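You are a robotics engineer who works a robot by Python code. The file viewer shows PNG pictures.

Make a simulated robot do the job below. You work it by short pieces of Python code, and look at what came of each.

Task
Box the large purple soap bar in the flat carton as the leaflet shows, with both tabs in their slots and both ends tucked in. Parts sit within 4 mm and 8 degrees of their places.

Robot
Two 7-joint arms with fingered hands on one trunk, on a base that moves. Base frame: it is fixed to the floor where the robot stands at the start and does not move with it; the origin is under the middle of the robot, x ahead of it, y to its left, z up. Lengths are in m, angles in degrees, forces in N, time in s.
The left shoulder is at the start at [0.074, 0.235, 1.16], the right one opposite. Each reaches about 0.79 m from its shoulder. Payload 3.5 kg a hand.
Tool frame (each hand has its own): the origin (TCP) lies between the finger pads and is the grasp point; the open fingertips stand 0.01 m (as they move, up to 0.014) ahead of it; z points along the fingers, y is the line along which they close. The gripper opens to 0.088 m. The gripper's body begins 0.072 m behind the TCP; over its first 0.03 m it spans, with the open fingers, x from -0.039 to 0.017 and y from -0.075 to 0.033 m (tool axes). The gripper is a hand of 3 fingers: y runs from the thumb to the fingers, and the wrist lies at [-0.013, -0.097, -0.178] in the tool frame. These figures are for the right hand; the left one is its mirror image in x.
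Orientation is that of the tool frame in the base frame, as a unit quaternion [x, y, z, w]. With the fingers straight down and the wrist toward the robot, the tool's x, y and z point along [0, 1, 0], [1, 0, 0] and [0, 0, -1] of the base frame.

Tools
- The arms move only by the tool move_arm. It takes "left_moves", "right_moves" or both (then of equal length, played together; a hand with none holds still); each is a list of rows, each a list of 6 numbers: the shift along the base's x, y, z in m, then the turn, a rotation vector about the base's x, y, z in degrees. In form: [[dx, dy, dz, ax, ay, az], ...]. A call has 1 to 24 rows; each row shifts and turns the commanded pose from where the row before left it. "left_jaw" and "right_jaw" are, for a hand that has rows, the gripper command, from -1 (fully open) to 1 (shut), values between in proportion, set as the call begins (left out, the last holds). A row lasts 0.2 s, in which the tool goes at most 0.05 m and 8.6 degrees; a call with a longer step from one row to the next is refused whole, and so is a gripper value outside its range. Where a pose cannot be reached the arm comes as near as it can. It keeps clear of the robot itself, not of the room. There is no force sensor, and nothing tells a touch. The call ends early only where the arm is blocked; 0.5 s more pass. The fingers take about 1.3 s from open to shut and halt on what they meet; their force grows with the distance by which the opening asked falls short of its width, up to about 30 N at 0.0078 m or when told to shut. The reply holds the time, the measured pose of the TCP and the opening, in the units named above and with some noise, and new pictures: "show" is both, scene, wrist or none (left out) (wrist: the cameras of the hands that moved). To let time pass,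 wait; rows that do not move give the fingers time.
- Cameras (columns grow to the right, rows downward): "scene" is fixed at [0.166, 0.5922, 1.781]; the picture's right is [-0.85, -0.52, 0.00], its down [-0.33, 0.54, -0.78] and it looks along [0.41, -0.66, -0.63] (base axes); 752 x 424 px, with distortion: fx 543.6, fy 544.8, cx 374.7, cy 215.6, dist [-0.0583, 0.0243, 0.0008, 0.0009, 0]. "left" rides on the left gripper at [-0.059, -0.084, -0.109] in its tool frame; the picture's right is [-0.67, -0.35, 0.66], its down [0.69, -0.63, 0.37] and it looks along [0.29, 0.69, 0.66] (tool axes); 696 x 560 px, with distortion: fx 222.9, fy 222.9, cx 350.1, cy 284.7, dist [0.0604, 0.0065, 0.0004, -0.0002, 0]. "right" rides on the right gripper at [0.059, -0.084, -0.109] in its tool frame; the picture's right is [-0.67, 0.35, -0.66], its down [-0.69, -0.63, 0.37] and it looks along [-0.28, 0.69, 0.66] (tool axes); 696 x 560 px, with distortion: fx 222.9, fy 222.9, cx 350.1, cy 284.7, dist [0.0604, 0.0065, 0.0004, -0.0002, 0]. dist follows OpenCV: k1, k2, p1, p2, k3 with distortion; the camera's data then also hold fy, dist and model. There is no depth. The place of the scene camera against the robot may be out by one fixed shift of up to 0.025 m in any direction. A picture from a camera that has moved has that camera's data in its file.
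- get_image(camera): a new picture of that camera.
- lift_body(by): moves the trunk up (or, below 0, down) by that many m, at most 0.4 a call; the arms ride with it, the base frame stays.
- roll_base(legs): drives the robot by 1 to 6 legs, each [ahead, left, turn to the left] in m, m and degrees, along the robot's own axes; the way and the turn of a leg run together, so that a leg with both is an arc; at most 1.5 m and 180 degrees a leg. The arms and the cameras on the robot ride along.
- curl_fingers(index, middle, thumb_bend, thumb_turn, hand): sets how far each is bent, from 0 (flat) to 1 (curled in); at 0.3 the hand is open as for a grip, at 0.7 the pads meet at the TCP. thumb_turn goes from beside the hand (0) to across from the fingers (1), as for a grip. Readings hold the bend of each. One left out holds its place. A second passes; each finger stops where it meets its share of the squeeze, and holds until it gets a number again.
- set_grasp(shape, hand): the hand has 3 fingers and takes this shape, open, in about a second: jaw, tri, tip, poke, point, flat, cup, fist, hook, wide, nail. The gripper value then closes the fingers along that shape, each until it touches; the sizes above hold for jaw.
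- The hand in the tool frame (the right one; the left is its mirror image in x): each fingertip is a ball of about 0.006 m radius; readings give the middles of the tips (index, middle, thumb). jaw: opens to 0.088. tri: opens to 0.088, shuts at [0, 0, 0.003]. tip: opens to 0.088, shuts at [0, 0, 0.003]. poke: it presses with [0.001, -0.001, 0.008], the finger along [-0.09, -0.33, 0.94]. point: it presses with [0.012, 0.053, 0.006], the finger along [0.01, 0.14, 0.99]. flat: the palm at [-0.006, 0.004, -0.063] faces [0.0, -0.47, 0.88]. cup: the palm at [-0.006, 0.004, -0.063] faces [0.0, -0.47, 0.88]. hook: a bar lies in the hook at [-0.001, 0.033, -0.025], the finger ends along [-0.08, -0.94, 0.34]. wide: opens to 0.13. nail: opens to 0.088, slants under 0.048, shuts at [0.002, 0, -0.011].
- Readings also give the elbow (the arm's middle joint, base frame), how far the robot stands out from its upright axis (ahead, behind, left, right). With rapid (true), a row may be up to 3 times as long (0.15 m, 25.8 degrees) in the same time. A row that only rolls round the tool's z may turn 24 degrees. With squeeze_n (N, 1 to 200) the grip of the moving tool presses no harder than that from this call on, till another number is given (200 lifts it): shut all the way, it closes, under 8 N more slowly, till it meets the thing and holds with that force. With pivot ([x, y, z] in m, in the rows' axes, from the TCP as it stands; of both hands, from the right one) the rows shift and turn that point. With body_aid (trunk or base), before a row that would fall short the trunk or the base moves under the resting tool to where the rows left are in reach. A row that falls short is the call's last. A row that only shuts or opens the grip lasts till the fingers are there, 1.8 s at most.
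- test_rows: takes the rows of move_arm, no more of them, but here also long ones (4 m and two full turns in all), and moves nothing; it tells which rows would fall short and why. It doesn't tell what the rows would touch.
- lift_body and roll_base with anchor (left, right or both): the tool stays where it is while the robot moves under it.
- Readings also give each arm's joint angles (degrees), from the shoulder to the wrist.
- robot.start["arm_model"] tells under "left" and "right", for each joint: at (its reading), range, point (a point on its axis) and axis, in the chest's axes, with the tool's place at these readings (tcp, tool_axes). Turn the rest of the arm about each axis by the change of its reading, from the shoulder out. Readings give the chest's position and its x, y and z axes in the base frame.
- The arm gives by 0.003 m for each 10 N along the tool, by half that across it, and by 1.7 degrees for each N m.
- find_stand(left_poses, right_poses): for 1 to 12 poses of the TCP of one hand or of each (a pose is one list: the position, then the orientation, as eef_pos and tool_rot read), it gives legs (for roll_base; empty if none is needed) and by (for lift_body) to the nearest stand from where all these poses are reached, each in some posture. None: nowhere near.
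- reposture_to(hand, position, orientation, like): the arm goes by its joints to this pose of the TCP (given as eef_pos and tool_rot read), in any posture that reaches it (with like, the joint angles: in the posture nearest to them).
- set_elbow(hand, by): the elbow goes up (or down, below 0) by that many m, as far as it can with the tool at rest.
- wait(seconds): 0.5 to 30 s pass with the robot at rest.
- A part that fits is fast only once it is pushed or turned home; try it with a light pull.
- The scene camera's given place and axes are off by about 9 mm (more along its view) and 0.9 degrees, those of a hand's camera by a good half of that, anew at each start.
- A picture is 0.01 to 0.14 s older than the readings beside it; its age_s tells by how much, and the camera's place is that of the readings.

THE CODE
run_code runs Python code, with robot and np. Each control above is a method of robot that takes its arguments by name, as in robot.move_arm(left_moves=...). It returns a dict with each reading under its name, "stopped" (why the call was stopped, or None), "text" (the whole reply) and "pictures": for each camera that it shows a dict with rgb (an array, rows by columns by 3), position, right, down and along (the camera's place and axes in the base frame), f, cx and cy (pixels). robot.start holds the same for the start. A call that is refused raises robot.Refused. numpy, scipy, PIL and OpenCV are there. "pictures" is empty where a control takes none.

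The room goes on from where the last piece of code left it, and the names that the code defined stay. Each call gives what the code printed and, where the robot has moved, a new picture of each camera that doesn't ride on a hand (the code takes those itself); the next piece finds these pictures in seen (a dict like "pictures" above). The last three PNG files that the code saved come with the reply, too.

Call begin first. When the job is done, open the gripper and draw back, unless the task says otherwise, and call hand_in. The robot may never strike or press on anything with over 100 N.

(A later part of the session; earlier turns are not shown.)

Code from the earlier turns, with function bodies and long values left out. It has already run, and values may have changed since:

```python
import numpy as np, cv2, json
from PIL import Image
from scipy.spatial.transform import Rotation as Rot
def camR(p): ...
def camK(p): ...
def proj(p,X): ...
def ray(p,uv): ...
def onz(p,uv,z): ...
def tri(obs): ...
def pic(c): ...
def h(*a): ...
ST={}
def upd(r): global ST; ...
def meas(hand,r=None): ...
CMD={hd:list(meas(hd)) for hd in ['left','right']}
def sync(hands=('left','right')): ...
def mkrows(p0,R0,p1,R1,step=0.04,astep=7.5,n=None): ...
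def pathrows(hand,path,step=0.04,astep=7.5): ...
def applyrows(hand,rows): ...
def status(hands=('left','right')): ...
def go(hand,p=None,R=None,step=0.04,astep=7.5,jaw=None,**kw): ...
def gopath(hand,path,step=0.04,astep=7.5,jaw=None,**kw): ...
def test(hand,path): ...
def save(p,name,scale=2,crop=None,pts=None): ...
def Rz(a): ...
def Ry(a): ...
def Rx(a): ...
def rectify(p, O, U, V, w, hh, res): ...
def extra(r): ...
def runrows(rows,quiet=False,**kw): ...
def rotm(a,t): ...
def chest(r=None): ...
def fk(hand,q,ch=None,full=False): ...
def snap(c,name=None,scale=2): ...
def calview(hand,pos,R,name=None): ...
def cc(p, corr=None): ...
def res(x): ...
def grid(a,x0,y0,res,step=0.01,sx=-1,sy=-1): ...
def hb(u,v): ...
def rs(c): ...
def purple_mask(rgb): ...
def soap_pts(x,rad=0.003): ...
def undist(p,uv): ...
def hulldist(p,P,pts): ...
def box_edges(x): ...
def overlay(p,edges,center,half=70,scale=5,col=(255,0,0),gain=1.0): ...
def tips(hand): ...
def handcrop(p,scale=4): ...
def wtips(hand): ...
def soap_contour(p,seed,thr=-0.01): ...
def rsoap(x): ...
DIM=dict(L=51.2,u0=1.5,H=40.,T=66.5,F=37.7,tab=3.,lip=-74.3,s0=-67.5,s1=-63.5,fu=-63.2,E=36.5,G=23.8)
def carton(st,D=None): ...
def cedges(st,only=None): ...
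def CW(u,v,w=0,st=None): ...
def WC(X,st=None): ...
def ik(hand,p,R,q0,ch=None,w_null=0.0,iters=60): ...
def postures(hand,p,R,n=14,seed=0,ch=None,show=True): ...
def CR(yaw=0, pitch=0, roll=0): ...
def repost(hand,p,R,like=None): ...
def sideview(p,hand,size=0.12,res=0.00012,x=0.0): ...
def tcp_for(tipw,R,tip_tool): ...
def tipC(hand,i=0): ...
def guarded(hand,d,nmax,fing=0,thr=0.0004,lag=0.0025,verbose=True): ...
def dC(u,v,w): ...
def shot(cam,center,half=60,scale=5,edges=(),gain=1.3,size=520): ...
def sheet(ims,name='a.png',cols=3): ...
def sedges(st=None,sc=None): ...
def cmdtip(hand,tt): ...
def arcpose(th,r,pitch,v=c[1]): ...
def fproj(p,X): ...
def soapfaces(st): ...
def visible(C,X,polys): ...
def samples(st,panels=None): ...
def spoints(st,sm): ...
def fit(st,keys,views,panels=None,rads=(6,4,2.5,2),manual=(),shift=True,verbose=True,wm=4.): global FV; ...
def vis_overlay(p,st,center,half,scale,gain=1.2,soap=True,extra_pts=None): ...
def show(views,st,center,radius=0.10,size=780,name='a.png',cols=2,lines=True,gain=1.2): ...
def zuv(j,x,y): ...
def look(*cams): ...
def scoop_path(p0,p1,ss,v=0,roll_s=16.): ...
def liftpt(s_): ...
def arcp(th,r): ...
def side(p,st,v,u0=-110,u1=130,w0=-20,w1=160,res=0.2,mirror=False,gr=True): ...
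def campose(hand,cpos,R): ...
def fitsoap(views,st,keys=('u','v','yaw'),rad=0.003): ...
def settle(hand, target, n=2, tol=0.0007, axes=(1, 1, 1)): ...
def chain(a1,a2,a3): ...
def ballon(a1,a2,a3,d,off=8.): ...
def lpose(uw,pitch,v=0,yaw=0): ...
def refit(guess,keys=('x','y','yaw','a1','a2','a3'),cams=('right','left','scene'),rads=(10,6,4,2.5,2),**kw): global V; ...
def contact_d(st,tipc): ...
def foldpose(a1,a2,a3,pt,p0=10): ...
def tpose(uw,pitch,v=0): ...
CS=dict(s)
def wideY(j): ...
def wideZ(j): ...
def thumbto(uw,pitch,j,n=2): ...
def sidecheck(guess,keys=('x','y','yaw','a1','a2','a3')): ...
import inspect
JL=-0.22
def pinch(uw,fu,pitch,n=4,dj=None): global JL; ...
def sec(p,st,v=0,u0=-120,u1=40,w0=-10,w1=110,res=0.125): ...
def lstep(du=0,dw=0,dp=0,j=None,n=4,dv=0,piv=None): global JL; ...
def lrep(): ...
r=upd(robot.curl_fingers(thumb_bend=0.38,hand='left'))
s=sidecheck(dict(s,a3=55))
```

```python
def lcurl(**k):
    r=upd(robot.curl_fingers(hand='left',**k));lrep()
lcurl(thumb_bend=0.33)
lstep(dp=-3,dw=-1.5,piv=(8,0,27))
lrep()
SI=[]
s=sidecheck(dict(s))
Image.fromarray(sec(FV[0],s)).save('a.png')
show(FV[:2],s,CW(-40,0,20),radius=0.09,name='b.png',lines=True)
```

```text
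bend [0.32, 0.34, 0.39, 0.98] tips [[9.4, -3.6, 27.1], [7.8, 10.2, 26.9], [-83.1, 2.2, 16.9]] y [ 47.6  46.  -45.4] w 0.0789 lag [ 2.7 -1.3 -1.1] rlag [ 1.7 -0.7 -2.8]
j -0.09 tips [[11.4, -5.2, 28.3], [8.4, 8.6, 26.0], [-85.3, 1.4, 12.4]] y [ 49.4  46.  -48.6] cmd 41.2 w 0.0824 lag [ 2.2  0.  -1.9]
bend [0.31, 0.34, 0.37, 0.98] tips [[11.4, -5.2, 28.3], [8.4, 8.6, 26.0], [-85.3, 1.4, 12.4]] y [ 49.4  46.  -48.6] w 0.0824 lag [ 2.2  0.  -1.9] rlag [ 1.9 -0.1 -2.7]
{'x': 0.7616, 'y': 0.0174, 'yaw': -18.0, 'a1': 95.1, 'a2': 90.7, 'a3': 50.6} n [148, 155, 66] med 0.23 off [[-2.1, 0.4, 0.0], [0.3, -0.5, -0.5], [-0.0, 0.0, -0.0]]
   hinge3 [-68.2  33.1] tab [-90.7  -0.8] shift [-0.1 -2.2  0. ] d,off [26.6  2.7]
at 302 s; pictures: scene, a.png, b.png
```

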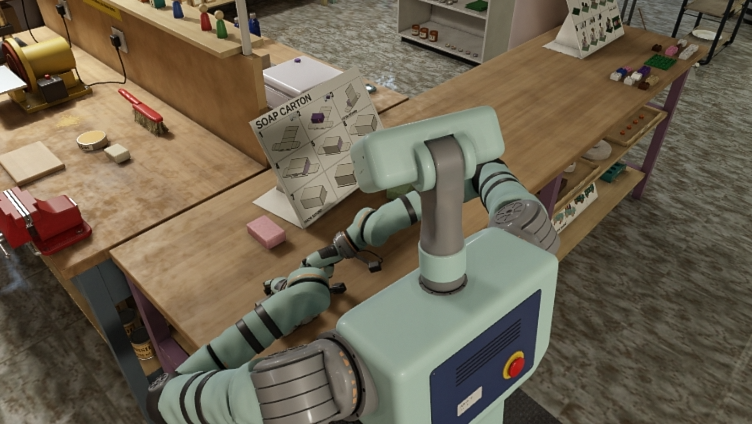

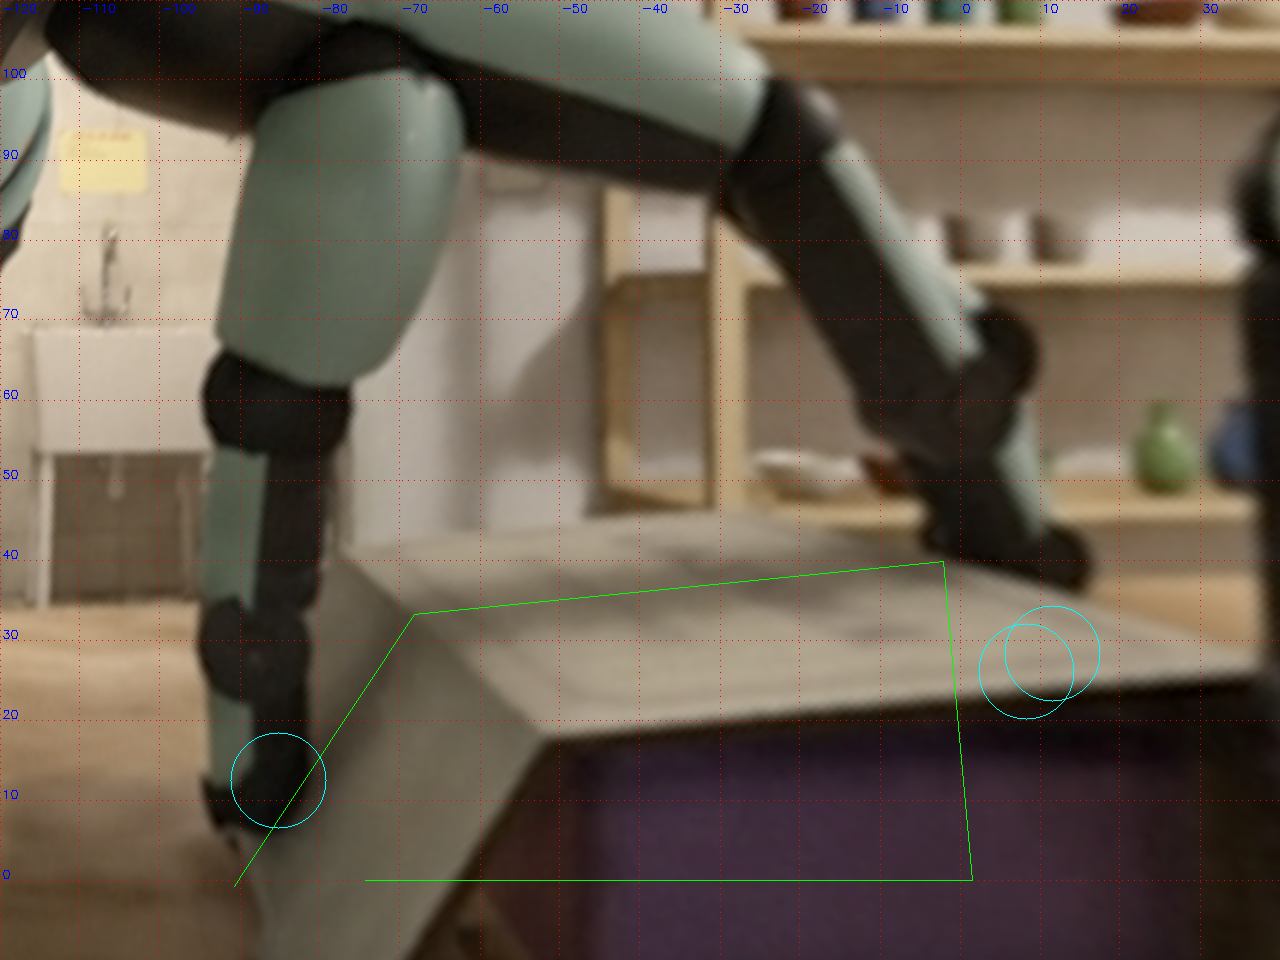

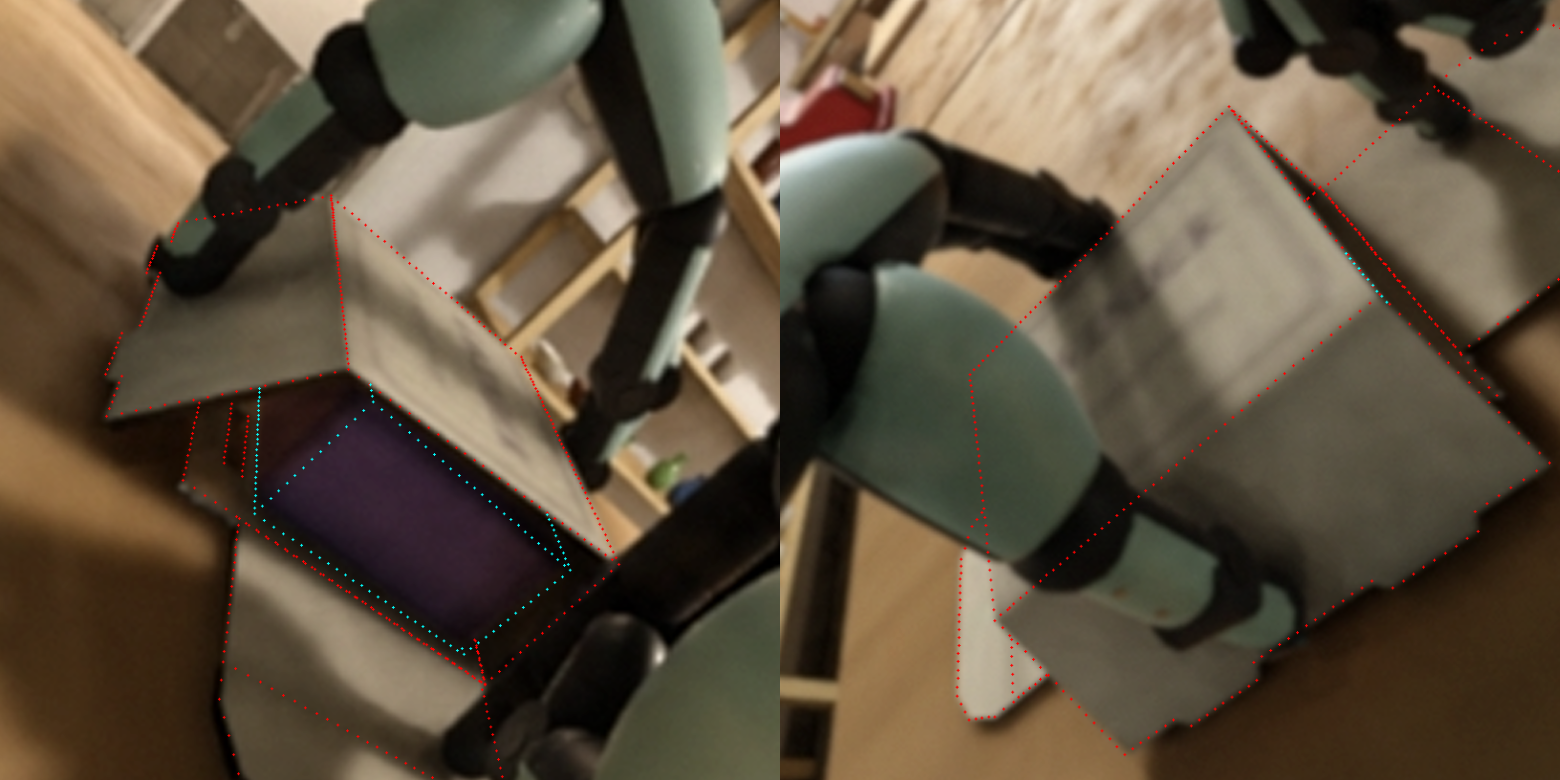

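```python
lcurl(thumb_bend=0.42)
SI=[]
s=sidecheck(dict(s,a3=58,a2=88))
Image.fromarray(sec(FV[0],s)).save('a.png')
show(FV[:2],s,CW(-40,0,20),radius=0.09,name='b.png',lines=True)
```

```text
bend [0.3, 0.34, 0.47, 0.98] tips [[11.5, -5.5, 27.7], [8.2, 8.8, 26.2], [-75.2, -0.0, 12.2]] y [ 49.6  46.  -38.5] w 0.0742 lag [ 2.4 -0.2 -1.9] rlag [ 1.3  1.9 -2.6]
{'x': 0.7611, 'y': 0.0175, 'yaw': -17.8, 'a1': 95.7, 'a2': 85.8, 'a3': 76.7} n [120, 130, 45] med 0.22 off [[-2.9, 0.4, -0.1], [0.0, -0.4, -0.6], [3.4, -0.0, 0.1]]
   hinge3 [-69.   38.1] tab [-77.3  -1.7] shift [-0.6 -2.1  0. ] d,off [26.5  0.2]
at 303 s; pictures: scene, a.png, b.png
```

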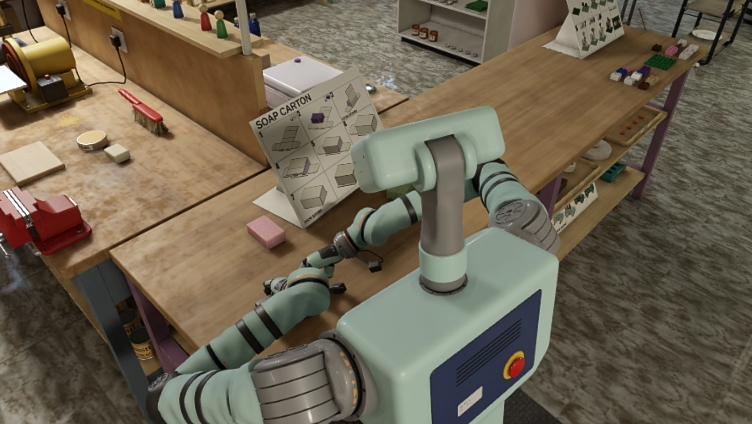

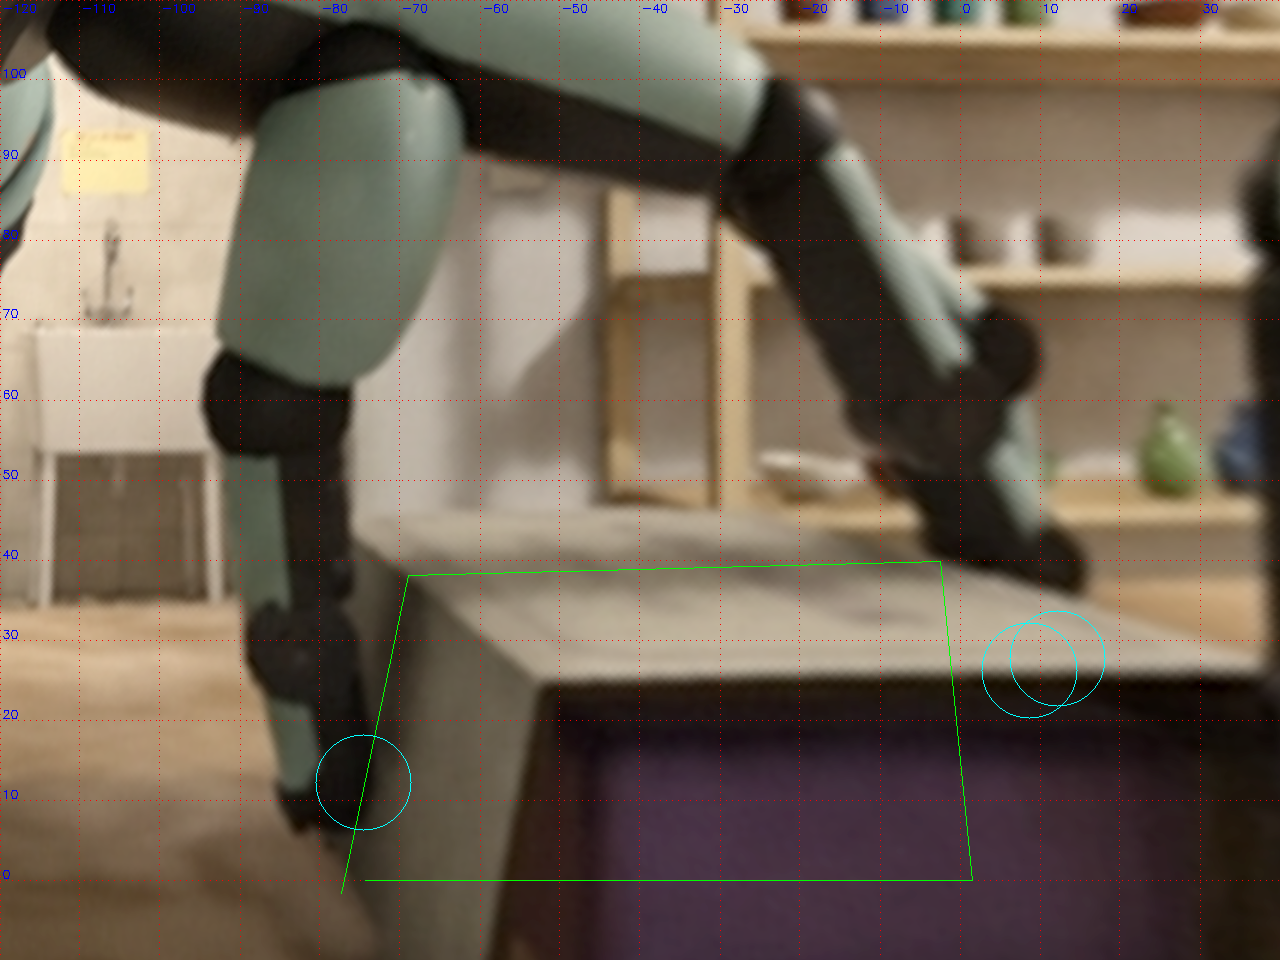

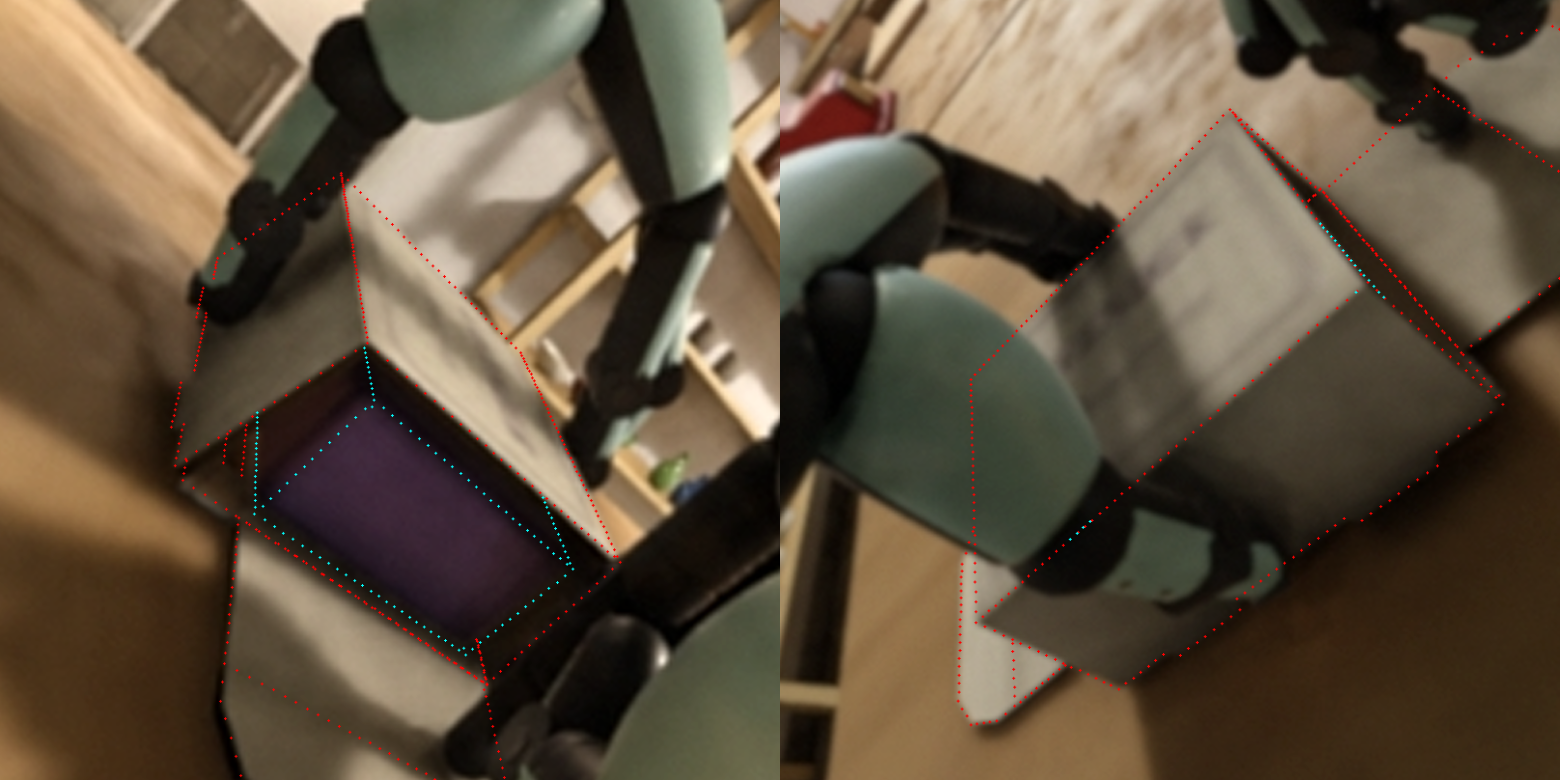

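```python
lstep(dp=2.5,dw=1.5,piv=(8,0,27))
lrep()
SI=[]
s=sidecheck(dict(s,a3=78,a2=82))
Image.fromarray(side(FV[0],s,-37,u0=-100,u1=-40,w0=-15,w1=50,res=0.07)).save('a.png')
show(FV[:2],s,CW(-60,0,15),radius=0.07,name='b.png',lines=False)
```

```text
j -0.09 tips [[11.1, -4.0, 27.2], [10.0, 9.4, 26.7], [-71.7, -0.0, 16.5]] y [ 47.1  46.  -36.4] cmd 41.2 w 0.0692 lag [ 0.4 -0.7 -0.7]
bend [0.32, 0.34, 0.5, 0.98] tips [[11.1, -4.0, 27.2], [10.0, 9.4, 26.7], [-71.7, -0.0, 16.5]] y [ 47.1  46.  -36.4] w 0.0692 lag [ 0.4 -0.7 -0.7] rlag [ 0.9  1.8 -2.5]
{'x': 0.7643, 'y': 0.0172, 'yaw': -17.8, 'a1': 95.4, 'a2': 82.1, 'a3': 90.9} n [117, 136, 44] med 0.22 off [[-0.2, 0.1, -0.0], [3.4, -2.6, -0.1], [0.1, 0.1, -0.1]]
   hinge3 [-68.7  42.8] tab [-69.9   2.1] shift [ 2.5 -1.6  0. ] d,off [26.5  4.8]
at 305 s; pictures: scene, a.png, b.png
```

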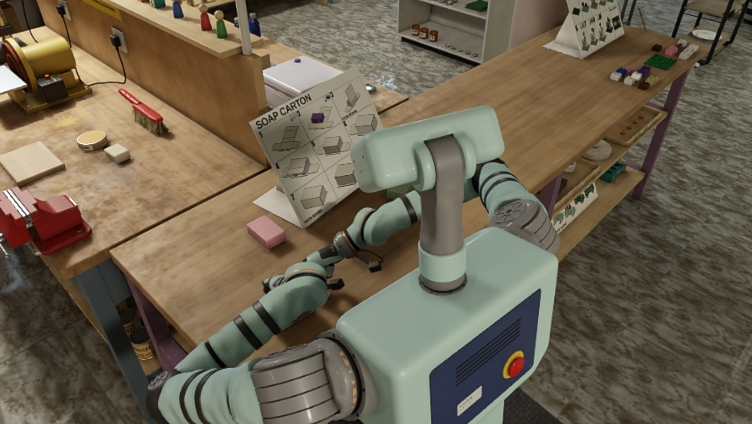

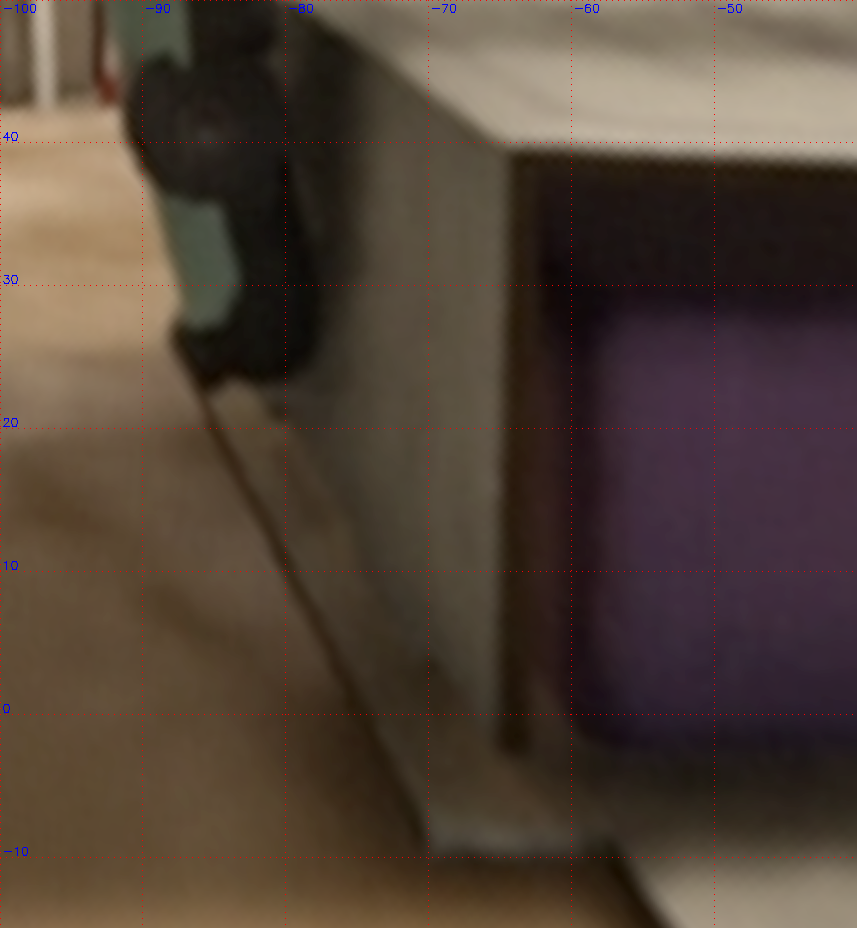

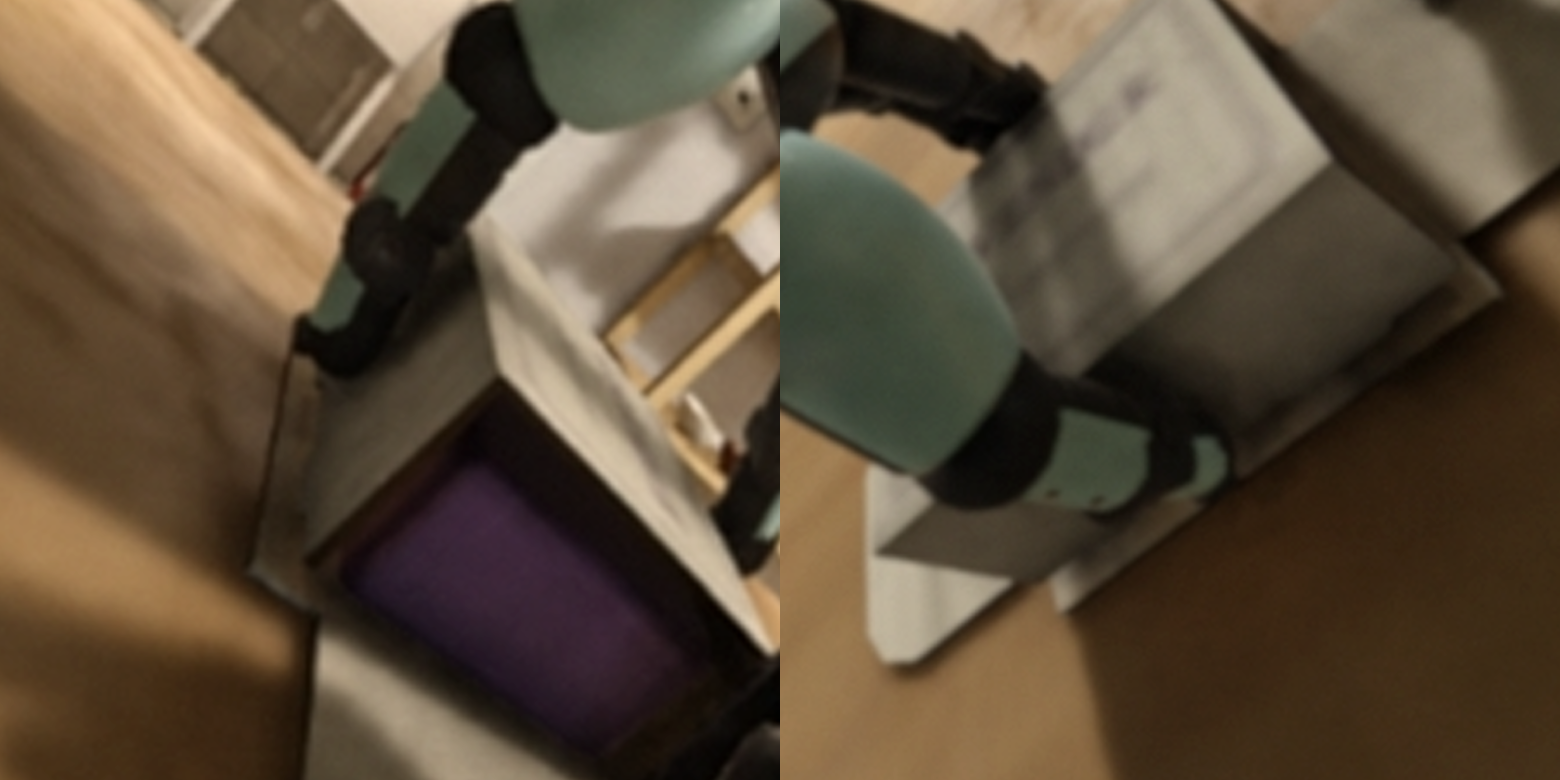

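```python
lstep(du=3)
lrep()
SI=[]
s=sidecheck(dict(s,a1=91,a2=86,a3=91))
a=side(FV[0],s,-51.2,u0=-90,u1=-40,w0=-10,w1=50,res=0.07)
Image.fromarray(a).save('a.png')
show(FV[:2],s,CW(-66,-25,5),radius=0.04,name='b.png',lines=False,gain=1.8)
```

```text
j -0.09 tips [[13.2, -5.8, 27.4], [13.1, 8.0, 27.5], [-68.7, -1.4, 17.3]] y [ 46.1  46.  -36.4] cmd 41.2 w 0.0677 lag [ 0.3  0.6 -1.5]
bend [0.33, 0.34, 0.48, 0.98] tips [[13.2, -5.8, 27.4], [13.1, 8.0, 27.5], [-68.7, -1.4, 17.3]] y [ 46.1  46.  -36.4] w 0.0677 lag [ 0.3  0.6 -1.5] rlag [ 0.9  1.7 -2.7]
{'x': 0.7625, 'y': 0.0174, 'yaw': -17.7, 'a1': 94.0, 'a2': 83.0, 'a3': 95.1} n [117, 136, 53] med 0.22 off [[-1.8, 0.2, -0.1], [0.8, -1.8, -1.5], [-0.1, 0.1, -0.1]]
   hinge3 [-67.7  43.4] tab [-66.2   2.7] shift [ 0.8 -1.9  0. ] d,off [26.   2.8]
at 306 s; pictures: scene, a.png, b.png
```

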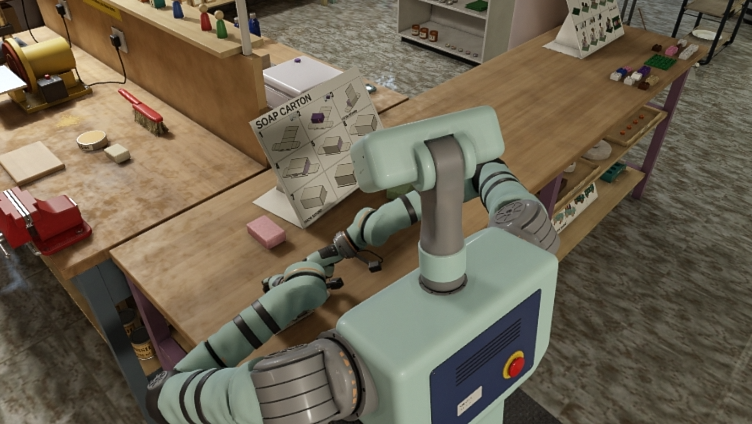

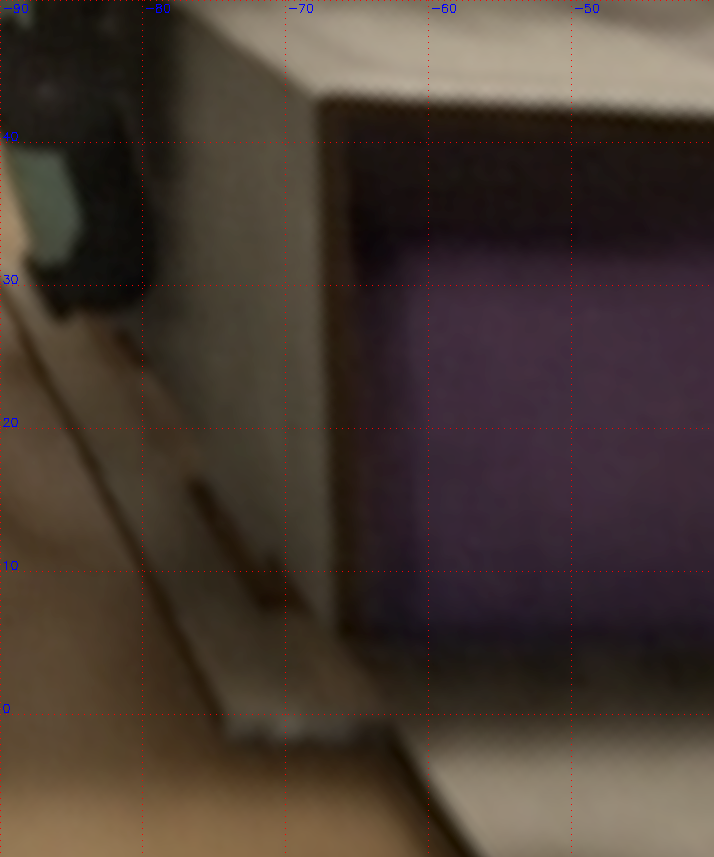

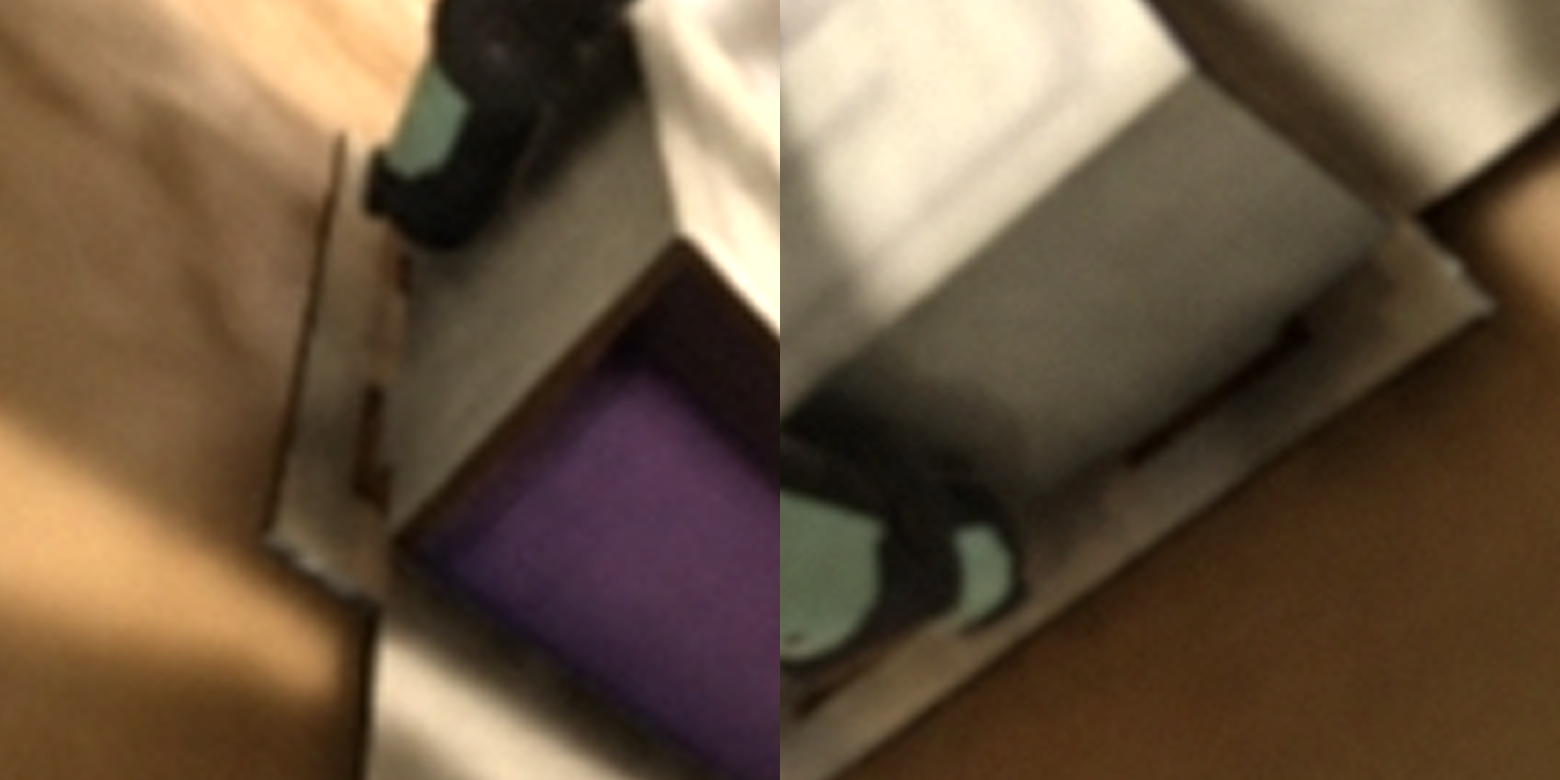

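```python
lstep(dp=-2.5,du=-0.5,dw=-1.0,piv=(13,0,27))
lrep()
s=sidecheck(dict(s,a1=93,a2=88,a3=90))
a=side(FV[0],s,-51.2,u0=-90,u1=-40,w0=-10,w1=50,res=0.07)
Image.fromarray(a).save('a.png')
show(FV[:2],s,CW(-66,-25,5),radius=0.04,name='b.png',lines=False,gain=1.8)
```

```text
j -0.09 tips [[12.0, -5.4, 26.8], [11.9, 8.4, 26.8], [-70.6, -2.6, 14.3]] y [ 46.1  46.  -37.4] cmd 41.2 w 0.0675 lag [ 1.1  0.3 -2.1]
bend [0.33, 0.34, 0.47, 0.98] tips [[12.0, -5.4, 26.8], [11.9, 8.4, 26.8], [-70.6, -2.6, 14.3]] y [ 46.1  46.  -37.4] w 0.0675 lag [ 1.1  0.3 -2.1] rlag [ 1.2  2.3 -2.7]
{'x': 0.7613, 'y': 0.0175, 'yaw': -17.7, 'a1': 97.2, 'a2': 82.3, 'a3': 96.9} n [114, 144, 48] med 0.24 off [[-3.4, 0.4, -0.0], [-0.1, -0.7, 0.1], [0.3, 0.0, 0.2]]
   hinge3 [-70.   40.3] tab [-65.5  -0.2] shift [-0.5 -2.1  0. ] d,off [25.8  3. ]
at 307 s; pictures: scene, a.png, b.png
```

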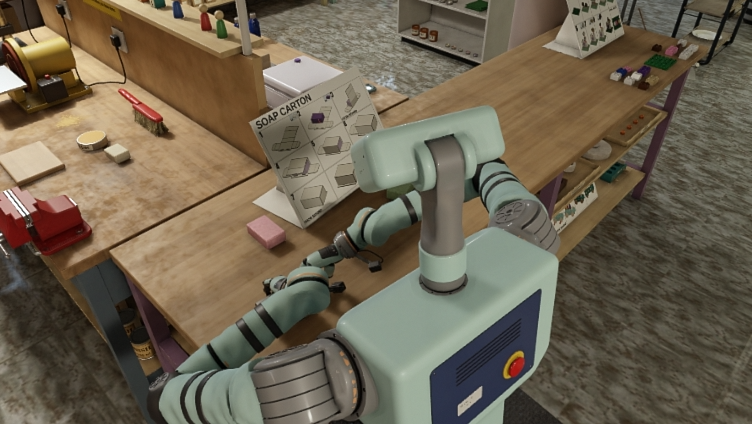

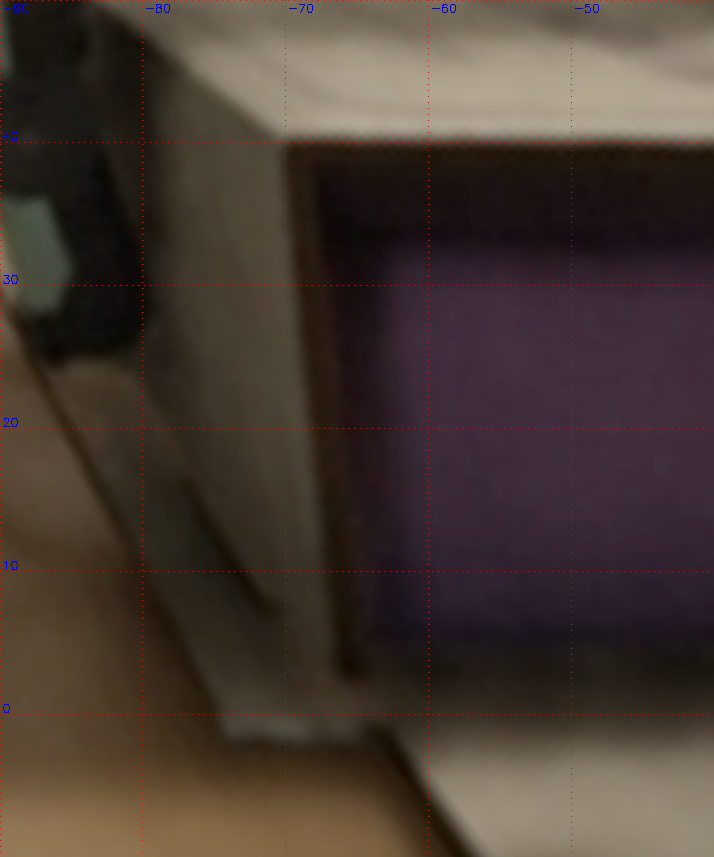

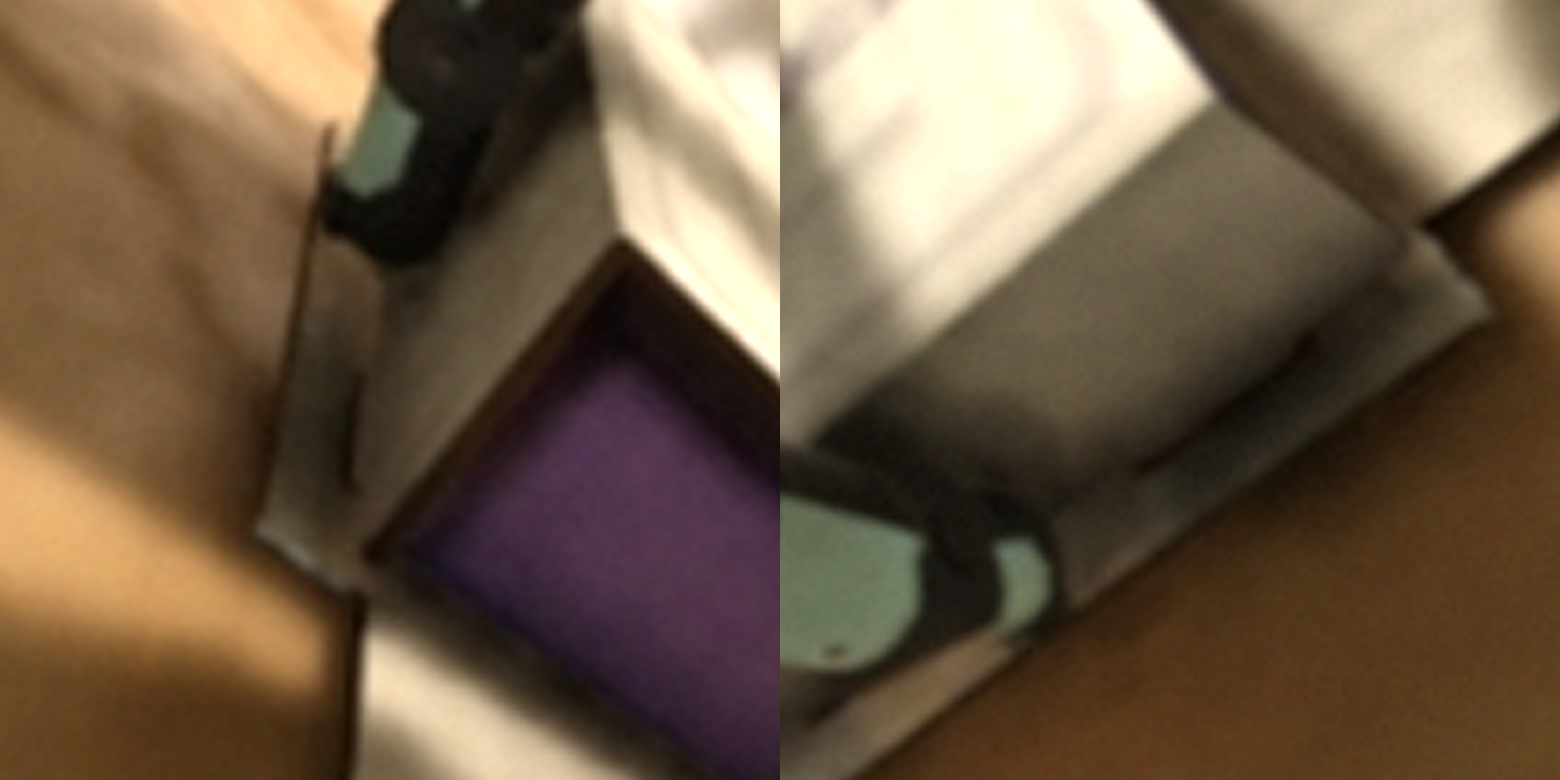

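```python
lcurl(index=0.31,middle=0.31)
s=sidecheck(dict(s,a1=94,a2=86,a3=93))
a0=side(FV[0],s,-51.2,u0=-90,u1=-40,w0=-10,w1=50,res=0.07)
lstep(dp=-1.0,du=0.3,dw=-1.0,piv=(13,0,27))
lrep()
s=sidecheck(dict(s,a1=93,a2=88,a3=90))
a=side(FV[0],s,-51.2,u0=-90,u1=-40,w0=-10,w1=50,res=0.07)
sheet([a0,a],'a.png',2)
show(FV[:2],s,CW(-66,-25,5),radius=0.04,name='b.png',lines=False,gain=1.8)
```

```text
bend [0.36, 0.31, 0.46, 0.98] tips [[10.1, -5.0, 23.4], [15.0, 9.0, 24.6], [-69.7, -1.3, 11.3]] y [ 42.8  47.9 -37.8] w 0.0664 lag [-0.1  0.1  0.1] rlag [ 0.9  2.2 -2.4]
{'x': 0.761, 'y': 0.0179, 'yaw': -17.3, 'a1': 96.0, 'a2': 84.9, 'a3': 92.2} n [119, 150, 51] med 0.21 off [[-3.2, 0.2, -0.1], [0.0, -0.3, -0.3], [0.2, 0.1, 0.1]]
   hinge3 [-69.1  38.8] tab [-67.   -1.8] shift [-0.9 -1.8  0. ] d,off [27.5  1.1]
j -0.09 tips [[10.0, -5.0, 24.1], [14.9, 9.0, 25.3], [-70.8, -2.7, 9.9]] y [ 42.8  47.9 -39.2] cmd 41.2 w 0.0669 lag [ 0.3  0.1 -1.4]
bend [0.35, 0.31, 0.45, 0.98] tips [[10.0, -5.0, 24.1], [14.9, 9.0, 25.3], [-70.8, -2.7, 9.9]] y [ 42.8  47.9 -39.2] w 0.0669 lag [ 0.3  0.1 -1.4] rlag [ 2.   0.3 -2. ]
{'x': 0.7617, 'y': 0.0183, 'yaw': -17.2, 'a1': 96.3, 'a2': 84.6, 'a3': 93.0} n [115, 152, 56] med 0.22 off [[-1.7, 0.1, -0.4], [0.2, -0.2, -1.1], [0.1, 0.1, 0.0]]
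   hinge3 [-69.4  38.7] tab [-66.6  -1.9] shift [-0.3 -1.3  0. ] d,off [28.7  3.1]
at 309 s; pictures: scene, a.png, b.png
```

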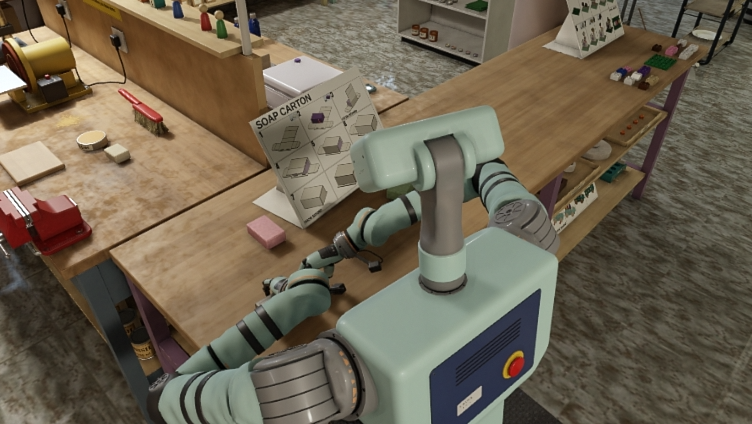

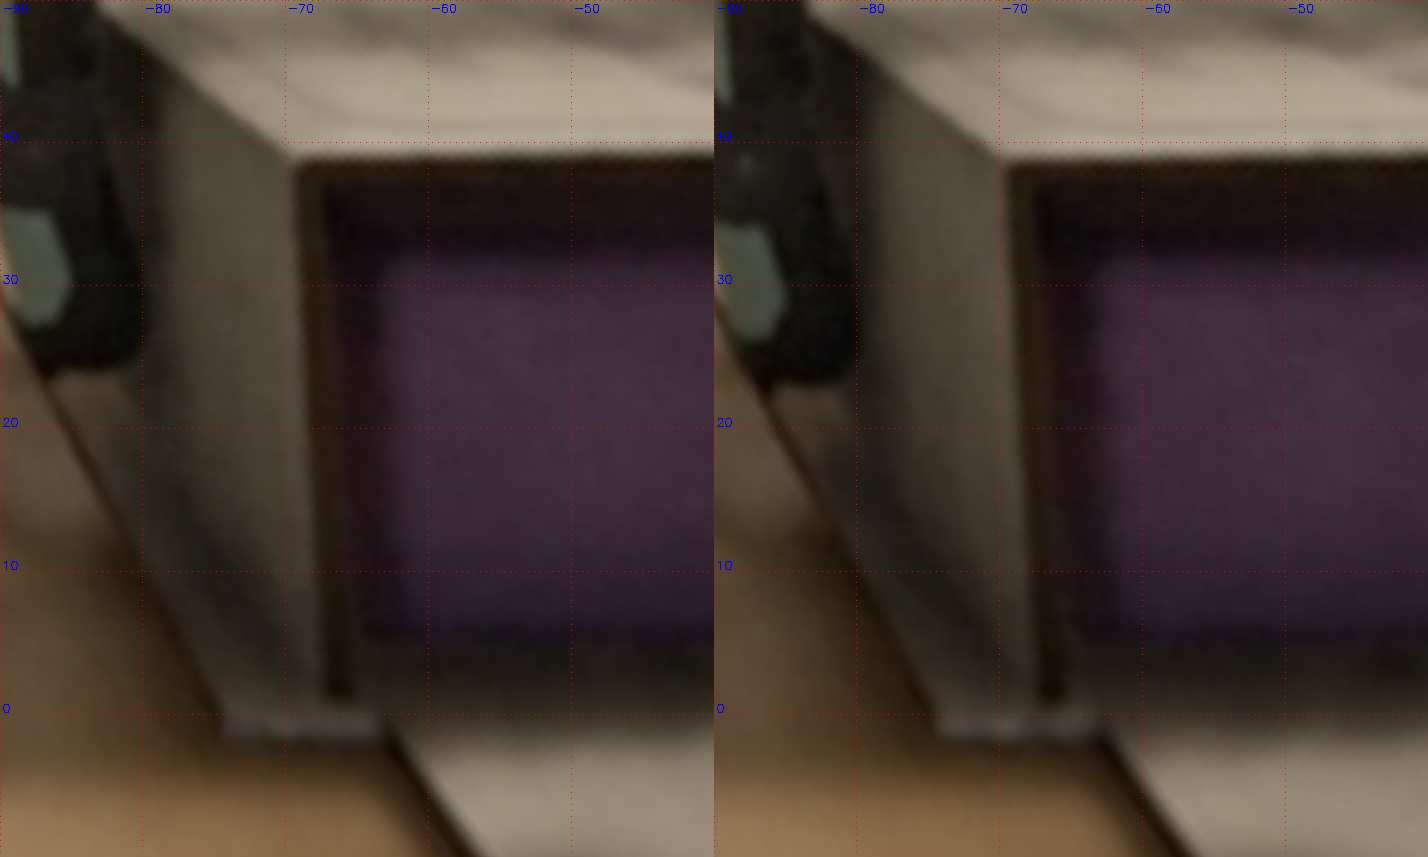

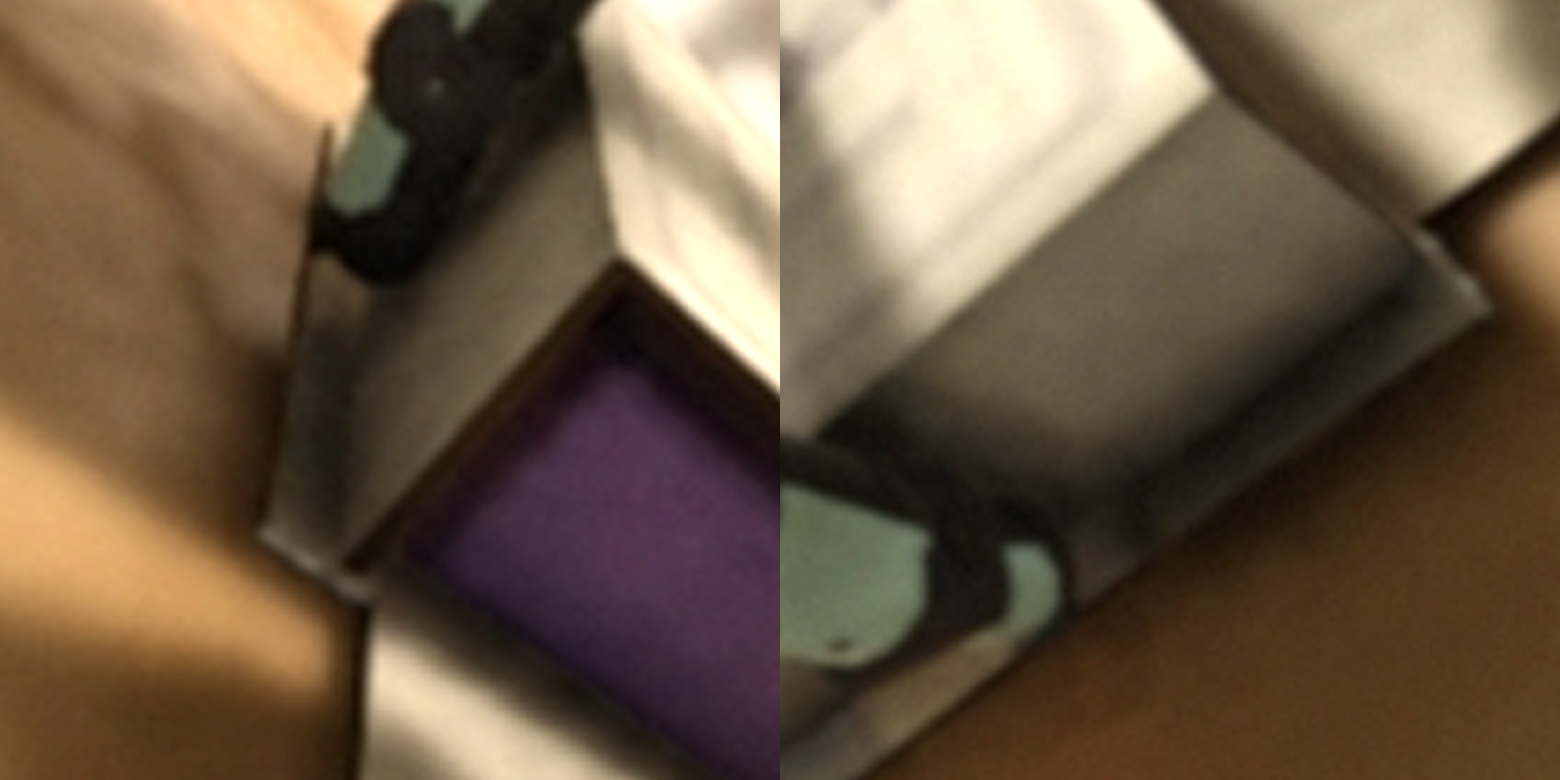

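```python
lcurl(thumb_bend=0.36)
s=sidecheck(dict(s))
ims=[side(FV[0],s,-51.2,u0=-90,u1=-45,w0=-10,w1=50,res=0.09)]
lcurl(index=0.28,middle=0.28)
s=sidecheck(dict(s,a1=92,a2=88,a3=90))
ims.append(side(FV[0],s,-51.2,u0=-90,u1=-45,w0=-10,w1=50,res=0.09))
sheet(ims,'a.png',2)
show(FV[:2],s,CW(-40,0,20),radius=0.08,name='b.png',lines=False)
```

```text
bend [0.35, 0.31, 0.37, 0.97] tips [[9.6, -6.6, 23.7], [15.9, 8.6, 26.3], [-79.5, -0.8, 10.8]] y [ 41.1  47.9 -48.8] w 0.0753 lag [-0.8  0.5 -2.3] rlag [ 0.8 -0.3 -2.7]
{'x': 0.758, 'y': 0.0199, 'yaw': -13.8, 'a1': 96.4, 'a2': 84.5, 'a3': 131.1} n [108, 151, 57] med 0.25 off [[-0.9, 0.1, 0.6], [2.5, -0.5, -0.2], [0.2, 0.3, -0.0]]
   hinge3 [-69.4  38.7] tab [-42.2   8.5] shift [-4.3 -0.8  0. ] d,off [16.9 22.9]
bend [0.28, 0.28, 0.37, 0.97] tips [[15.3, -5.5, 26.3], [17.3, 8.7, 25.1], [-75.6, -1.6, 7.1]] y [ 50.9  52.5 -42. ] w 0.0787 lag [ 2.5  0.3 -0.1] rlag [ 0.9  1.4 -2.3]
{'x': 0.7573, 'y': 0.0202, 'yaw': -14.2, 'a1': 95.2, 'a2': 85.1, 'a3': 92.4} n [114, 151, 79] med 0.22 off [[-0.9, 0.3, 0.1], [0.2, -0.7, -1.4], [0.2, 4.3, 0.0]]
   hinge3 [-68.6  39.5] tab [-66.8  -1.2] shift [-5.1 -0.7  0. ] d,off [32.2  3.3]
at 312 s; pictures: scene, a.png, b.png
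```

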